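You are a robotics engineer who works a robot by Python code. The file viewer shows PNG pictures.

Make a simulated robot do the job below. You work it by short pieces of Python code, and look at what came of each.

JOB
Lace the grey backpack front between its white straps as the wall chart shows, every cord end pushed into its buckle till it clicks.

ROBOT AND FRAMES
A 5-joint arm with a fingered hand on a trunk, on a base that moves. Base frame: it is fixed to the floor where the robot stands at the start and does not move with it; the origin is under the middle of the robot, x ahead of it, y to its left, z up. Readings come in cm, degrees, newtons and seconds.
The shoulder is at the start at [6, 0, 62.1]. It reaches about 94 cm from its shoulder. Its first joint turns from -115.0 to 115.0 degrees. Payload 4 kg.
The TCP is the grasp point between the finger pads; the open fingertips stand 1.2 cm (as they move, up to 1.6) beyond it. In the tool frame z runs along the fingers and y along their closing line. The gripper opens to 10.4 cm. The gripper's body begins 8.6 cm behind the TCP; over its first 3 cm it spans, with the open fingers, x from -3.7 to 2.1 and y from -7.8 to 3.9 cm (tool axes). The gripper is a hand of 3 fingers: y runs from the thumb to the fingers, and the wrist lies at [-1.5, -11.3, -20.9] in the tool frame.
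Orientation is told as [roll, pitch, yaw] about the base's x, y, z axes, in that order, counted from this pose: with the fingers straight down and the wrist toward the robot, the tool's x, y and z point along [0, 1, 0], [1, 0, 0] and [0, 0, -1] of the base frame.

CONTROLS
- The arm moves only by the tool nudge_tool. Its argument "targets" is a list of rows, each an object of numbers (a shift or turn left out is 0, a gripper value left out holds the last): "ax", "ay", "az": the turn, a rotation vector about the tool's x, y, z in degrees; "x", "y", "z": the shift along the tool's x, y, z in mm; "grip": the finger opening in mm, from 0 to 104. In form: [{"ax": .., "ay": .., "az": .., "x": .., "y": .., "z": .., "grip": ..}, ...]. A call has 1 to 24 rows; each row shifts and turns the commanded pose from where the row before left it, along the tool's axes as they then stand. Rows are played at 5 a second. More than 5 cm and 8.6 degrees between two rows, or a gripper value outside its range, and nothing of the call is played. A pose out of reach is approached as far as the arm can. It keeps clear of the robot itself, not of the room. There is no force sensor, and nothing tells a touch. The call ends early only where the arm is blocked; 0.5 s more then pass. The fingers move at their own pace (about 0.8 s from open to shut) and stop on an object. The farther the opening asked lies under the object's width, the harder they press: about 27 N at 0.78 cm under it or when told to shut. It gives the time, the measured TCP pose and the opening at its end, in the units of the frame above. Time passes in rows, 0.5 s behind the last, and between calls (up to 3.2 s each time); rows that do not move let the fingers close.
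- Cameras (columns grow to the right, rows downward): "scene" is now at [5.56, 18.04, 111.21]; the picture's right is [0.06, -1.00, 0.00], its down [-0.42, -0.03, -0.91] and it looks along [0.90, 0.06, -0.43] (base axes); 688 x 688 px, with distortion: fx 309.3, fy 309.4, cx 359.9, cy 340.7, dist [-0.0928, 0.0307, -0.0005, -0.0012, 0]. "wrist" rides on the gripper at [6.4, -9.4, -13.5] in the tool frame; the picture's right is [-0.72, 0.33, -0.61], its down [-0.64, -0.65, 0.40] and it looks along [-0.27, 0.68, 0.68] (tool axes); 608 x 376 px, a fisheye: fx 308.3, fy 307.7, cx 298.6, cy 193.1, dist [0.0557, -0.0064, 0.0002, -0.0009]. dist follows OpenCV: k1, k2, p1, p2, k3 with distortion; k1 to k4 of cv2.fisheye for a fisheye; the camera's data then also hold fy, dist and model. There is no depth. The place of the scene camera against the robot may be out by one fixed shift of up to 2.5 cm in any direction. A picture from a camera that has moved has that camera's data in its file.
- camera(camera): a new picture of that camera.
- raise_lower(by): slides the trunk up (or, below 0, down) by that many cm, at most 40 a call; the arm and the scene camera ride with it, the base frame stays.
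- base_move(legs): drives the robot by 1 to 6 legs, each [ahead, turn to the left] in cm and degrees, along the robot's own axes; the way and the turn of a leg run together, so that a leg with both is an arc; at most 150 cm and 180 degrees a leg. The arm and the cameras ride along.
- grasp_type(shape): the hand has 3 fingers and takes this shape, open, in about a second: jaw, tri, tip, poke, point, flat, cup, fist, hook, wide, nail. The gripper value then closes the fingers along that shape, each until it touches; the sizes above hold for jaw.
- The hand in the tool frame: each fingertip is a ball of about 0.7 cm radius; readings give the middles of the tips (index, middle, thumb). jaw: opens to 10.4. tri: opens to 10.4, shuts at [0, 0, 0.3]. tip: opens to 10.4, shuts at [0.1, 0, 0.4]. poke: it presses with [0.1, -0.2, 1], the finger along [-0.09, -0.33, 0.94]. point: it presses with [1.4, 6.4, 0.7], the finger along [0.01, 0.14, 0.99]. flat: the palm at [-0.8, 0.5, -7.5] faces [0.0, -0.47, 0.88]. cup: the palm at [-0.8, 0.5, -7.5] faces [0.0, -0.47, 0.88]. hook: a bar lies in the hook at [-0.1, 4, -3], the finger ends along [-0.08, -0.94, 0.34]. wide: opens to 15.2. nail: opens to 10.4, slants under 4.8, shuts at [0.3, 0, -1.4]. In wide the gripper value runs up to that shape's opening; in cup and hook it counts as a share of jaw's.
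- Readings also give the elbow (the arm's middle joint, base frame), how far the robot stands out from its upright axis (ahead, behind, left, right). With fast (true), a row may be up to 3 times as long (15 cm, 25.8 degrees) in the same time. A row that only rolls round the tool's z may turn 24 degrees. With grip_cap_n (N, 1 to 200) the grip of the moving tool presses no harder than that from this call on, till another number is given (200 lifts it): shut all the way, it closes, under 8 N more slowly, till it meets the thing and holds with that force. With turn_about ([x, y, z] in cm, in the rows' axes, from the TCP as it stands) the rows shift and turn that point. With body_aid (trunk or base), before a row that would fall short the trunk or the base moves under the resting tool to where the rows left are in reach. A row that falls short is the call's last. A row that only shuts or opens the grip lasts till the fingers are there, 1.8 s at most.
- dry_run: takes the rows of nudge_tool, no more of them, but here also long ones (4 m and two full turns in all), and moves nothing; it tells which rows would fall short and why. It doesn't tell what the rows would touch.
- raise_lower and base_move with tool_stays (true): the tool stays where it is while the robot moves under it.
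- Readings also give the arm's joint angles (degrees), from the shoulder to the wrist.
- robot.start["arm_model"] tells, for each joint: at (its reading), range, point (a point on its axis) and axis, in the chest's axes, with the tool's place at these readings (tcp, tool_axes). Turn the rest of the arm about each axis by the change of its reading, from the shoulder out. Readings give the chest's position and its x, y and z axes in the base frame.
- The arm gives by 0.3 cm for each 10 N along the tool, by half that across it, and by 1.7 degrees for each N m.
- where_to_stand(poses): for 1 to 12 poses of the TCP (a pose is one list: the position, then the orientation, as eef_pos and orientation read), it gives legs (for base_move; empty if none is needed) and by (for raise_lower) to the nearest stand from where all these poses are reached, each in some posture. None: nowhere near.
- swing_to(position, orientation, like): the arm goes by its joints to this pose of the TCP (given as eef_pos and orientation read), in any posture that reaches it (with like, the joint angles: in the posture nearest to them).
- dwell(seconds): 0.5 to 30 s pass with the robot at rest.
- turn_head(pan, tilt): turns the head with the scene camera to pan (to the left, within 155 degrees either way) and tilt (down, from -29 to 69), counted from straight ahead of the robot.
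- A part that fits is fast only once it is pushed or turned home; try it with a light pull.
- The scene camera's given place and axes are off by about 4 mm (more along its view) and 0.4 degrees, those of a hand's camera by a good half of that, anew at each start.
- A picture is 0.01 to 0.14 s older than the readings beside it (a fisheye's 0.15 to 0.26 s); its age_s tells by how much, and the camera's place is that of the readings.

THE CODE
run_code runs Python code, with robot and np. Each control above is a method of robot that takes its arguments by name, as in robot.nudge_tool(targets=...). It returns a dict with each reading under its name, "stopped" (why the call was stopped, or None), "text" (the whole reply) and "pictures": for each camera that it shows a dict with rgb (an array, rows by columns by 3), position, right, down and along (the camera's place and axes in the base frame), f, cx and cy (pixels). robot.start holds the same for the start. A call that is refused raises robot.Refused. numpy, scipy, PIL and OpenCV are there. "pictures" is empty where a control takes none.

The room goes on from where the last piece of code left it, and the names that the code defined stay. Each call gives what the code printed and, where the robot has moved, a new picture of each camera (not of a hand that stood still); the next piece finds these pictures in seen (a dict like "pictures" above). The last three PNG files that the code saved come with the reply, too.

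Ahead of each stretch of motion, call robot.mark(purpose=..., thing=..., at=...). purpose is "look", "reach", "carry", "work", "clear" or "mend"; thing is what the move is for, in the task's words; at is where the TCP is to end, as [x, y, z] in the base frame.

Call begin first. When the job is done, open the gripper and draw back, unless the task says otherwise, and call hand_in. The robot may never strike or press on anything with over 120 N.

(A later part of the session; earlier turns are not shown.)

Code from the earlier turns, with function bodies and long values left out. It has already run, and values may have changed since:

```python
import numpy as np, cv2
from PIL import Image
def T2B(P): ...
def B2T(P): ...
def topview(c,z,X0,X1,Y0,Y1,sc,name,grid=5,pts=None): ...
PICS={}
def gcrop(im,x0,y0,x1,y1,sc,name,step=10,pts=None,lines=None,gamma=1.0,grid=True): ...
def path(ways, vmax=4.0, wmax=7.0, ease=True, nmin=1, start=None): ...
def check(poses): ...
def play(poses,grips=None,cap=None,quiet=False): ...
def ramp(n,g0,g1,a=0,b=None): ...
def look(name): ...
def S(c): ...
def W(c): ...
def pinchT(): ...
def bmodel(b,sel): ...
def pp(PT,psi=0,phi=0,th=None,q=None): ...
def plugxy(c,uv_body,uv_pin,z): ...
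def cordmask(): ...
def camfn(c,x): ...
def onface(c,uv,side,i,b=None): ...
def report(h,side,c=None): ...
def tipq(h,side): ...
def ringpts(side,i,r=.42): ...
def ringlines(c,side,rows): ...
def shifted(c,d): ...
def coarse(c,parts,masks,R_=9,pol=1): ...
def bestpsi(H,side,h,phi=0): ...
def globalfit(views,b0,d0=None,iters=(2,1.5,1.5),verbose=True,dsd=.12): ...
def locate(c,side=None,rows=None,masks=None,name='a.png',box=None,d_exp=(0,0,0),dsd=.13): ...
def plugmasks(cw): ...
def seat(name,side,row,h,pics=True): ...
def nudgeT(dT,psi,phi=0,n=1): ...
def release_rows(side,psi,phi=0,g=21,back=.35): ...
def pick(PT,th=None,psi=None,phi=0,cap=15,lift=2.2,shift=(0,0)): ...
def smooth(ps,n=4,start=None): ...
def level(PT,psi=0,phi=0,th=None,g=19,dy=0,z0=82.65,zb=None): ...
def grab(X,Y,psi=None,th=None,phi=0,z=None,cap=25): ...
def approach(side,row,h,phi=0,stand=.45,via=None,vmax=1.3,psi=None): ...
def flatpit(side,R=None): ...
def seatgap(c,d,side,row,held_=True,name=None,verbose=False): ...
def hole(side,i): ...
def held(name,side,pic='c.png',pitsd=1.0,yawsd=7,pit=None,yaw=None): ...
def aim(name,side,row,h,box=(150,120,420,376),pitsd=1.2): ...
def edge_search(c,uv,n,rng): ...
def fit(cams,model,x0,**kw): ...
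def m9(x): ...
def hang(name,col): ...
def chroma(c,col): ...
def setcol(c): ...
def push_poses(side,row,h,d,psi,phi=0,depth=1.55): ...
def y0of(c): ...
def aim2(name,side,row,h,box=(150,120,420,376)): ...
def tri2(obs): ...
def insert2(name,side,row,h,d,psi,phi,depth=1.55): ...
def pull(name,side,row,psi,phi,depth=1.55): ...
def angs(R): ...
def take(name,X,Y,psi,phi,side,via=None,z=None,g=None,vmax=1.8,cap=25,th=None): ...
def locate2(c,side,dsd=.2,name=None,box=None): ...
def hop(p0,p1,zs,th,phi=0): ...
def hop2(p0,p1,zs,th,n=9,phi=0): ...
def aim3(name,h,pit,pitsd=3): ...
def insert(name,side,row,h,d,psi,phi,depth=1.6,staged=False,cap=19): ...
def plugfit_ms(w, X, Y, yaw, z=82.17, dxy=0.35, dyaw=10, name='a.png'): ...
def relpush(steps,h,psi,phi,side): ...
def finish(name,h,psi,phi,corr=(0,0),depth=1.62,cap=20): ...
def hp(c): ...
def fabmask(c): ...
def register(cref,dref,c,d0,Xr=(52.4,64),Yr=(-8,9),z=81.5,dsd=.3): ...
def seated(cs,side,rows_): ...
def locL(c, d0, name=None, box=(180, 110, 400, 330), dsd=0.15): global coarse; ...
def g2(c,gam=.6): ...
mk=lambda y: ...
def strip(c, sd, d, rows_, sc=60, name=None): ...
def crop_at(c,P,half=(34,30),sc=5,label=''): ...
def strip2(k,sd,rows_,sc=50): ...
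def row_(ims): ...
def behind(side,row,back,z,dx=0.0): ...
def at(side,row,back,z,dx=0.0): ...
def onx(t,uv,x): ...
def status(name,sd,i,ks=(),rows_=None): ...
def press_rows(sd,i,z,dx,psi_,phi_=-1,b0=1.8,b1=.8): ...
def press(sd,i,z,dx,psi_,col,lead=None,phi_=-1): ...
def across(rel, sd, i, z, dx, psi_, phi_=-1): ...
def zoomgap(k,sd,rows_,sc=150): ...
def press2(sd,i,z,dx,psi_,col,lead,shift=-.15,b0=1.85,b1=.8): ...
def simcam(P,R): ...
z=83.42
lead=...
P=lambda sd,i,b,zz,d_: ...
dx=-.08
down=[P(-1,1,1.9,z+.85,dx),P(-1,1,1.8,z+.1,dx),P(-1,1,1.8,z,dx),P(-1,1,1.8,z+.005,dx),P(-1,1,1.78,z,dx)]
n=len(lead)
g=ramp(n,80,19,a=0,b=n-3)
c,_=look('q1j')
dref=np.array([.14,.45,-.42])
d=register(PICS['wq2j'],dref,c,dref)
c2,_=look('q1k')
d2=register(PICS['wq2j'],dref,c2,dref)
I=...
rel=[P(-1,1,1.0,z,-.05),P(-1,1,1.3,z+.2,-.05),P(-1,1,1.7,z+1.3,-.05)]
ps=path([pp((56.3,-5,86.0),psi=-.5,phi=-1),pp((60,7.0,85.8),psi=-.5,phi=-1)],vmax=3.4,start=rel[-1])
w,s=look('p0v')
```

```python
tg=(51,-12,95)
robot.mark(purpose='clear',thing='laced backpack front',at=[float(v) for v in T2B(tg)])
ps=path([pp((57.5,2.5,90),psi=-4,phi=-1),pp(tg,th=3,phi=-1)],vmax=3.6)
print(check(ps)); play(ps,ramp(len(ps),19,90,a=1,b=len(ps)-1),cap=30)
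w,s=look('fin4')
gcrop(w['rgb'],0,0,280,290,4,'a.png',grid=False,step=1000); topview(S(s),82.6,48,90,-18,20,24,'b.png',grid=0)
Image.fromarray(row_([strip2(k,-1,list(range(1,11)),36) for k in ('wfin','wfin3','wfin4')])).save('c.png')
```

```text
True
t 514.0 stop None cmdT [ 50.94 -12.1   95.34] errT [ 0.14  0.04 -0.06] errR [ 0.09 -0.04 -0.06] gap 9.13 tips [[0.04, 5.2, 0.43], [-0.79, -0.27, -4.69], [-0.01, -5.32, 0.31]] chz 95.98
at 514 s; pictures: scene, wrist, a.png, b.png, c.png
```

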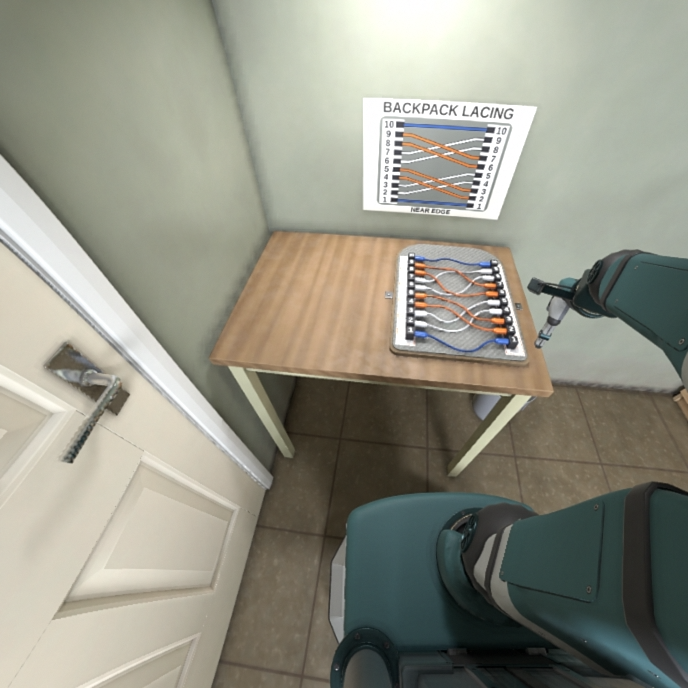

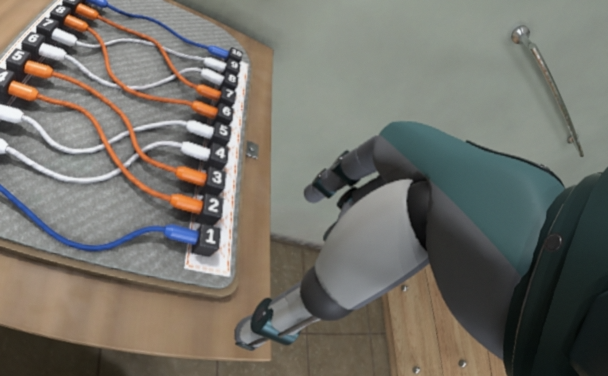

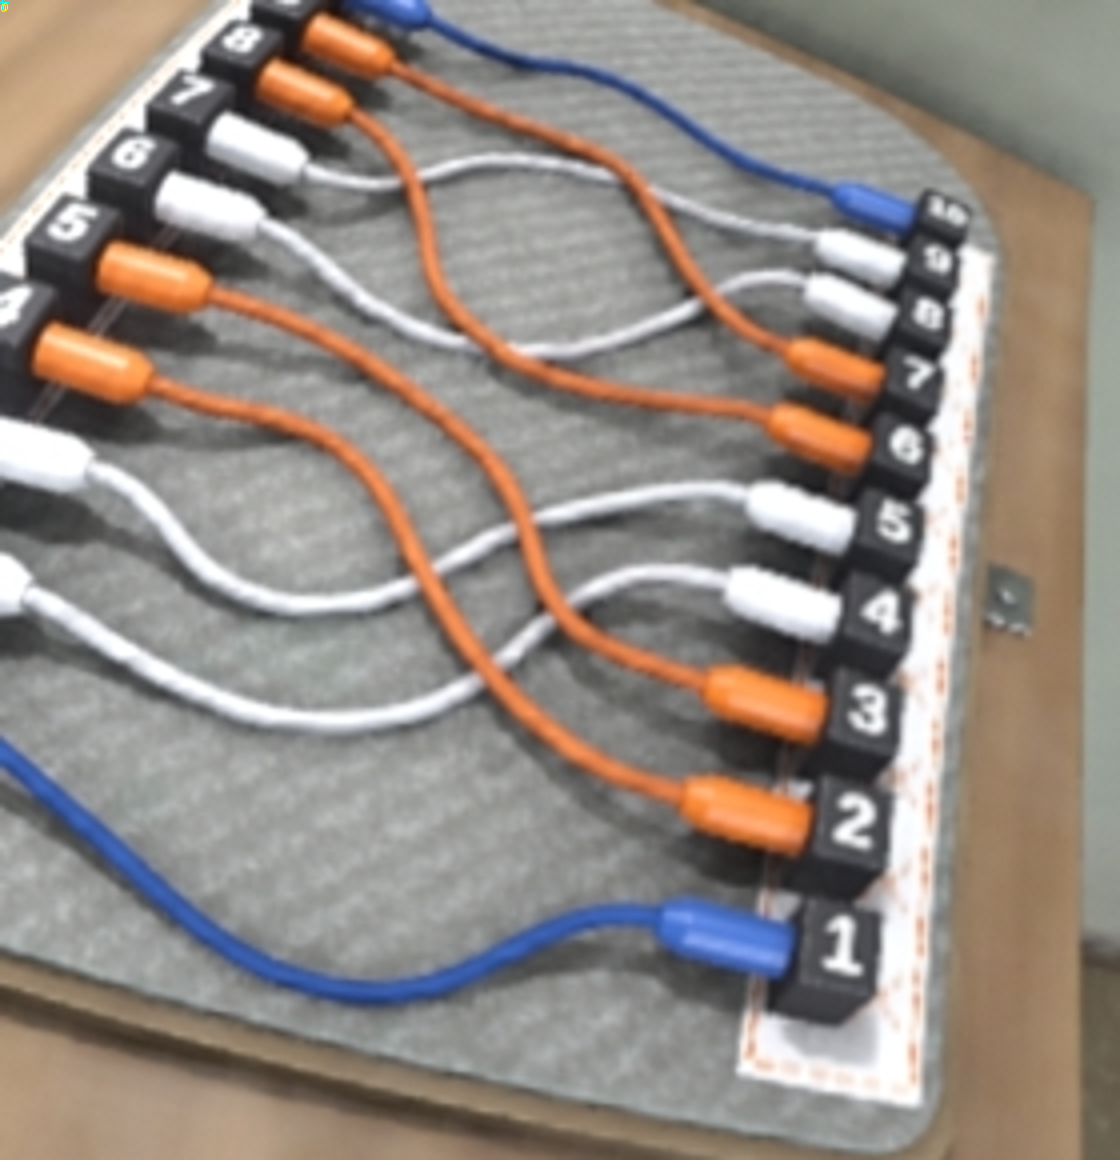

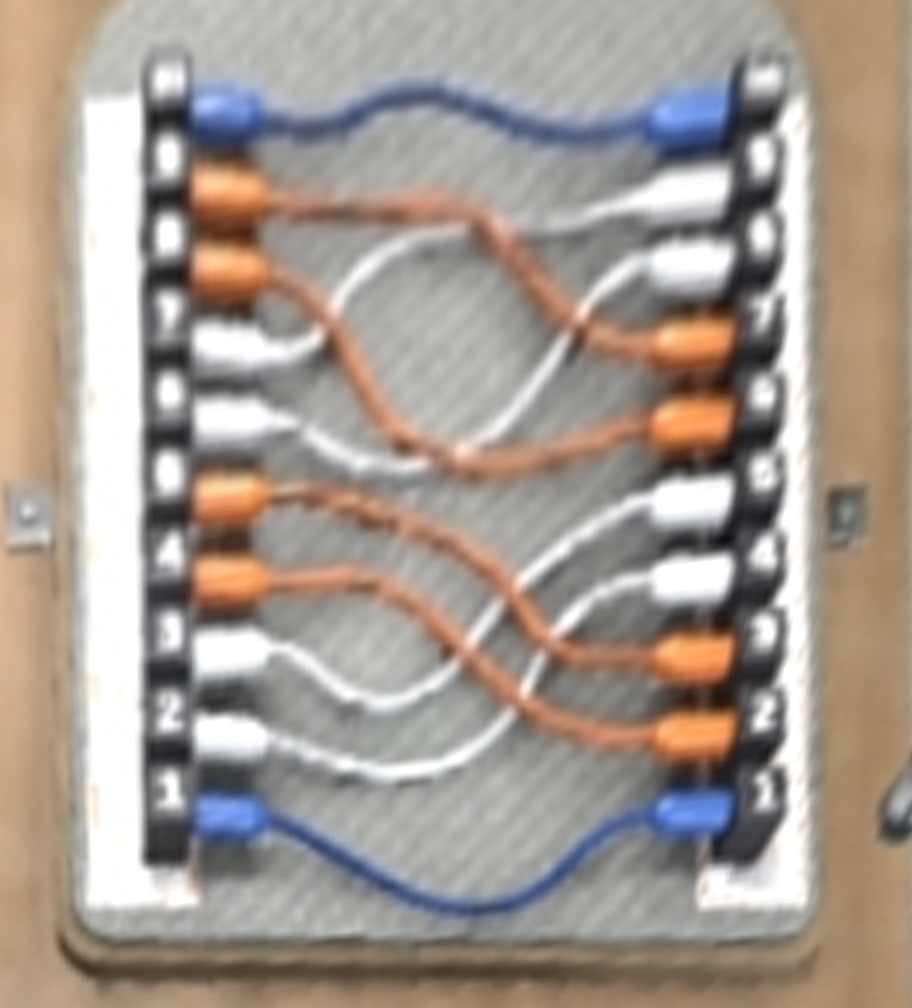

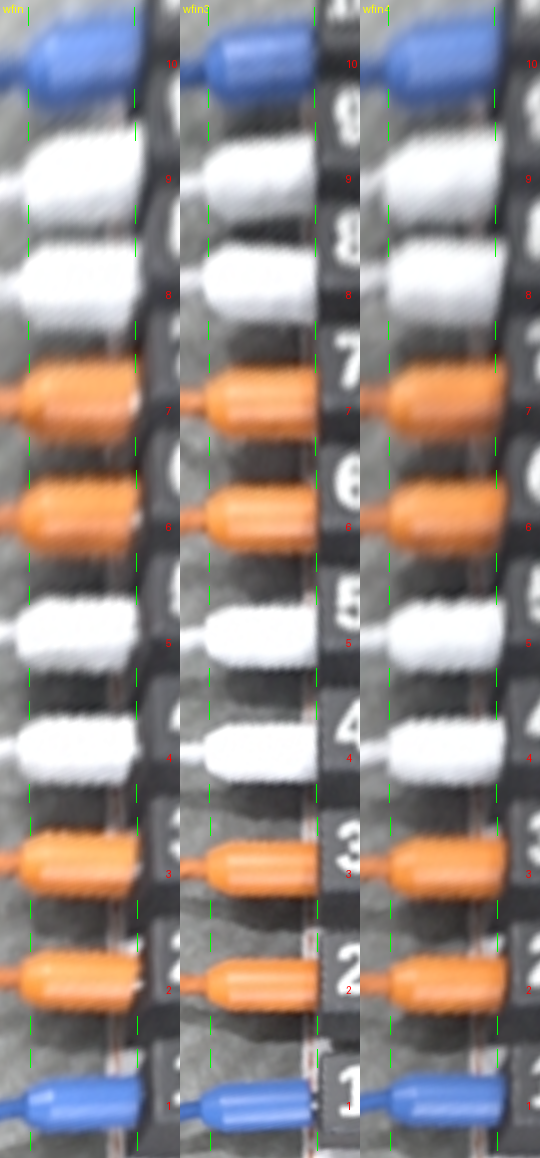

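Request:
hand_in()

```text
Handed in.
```

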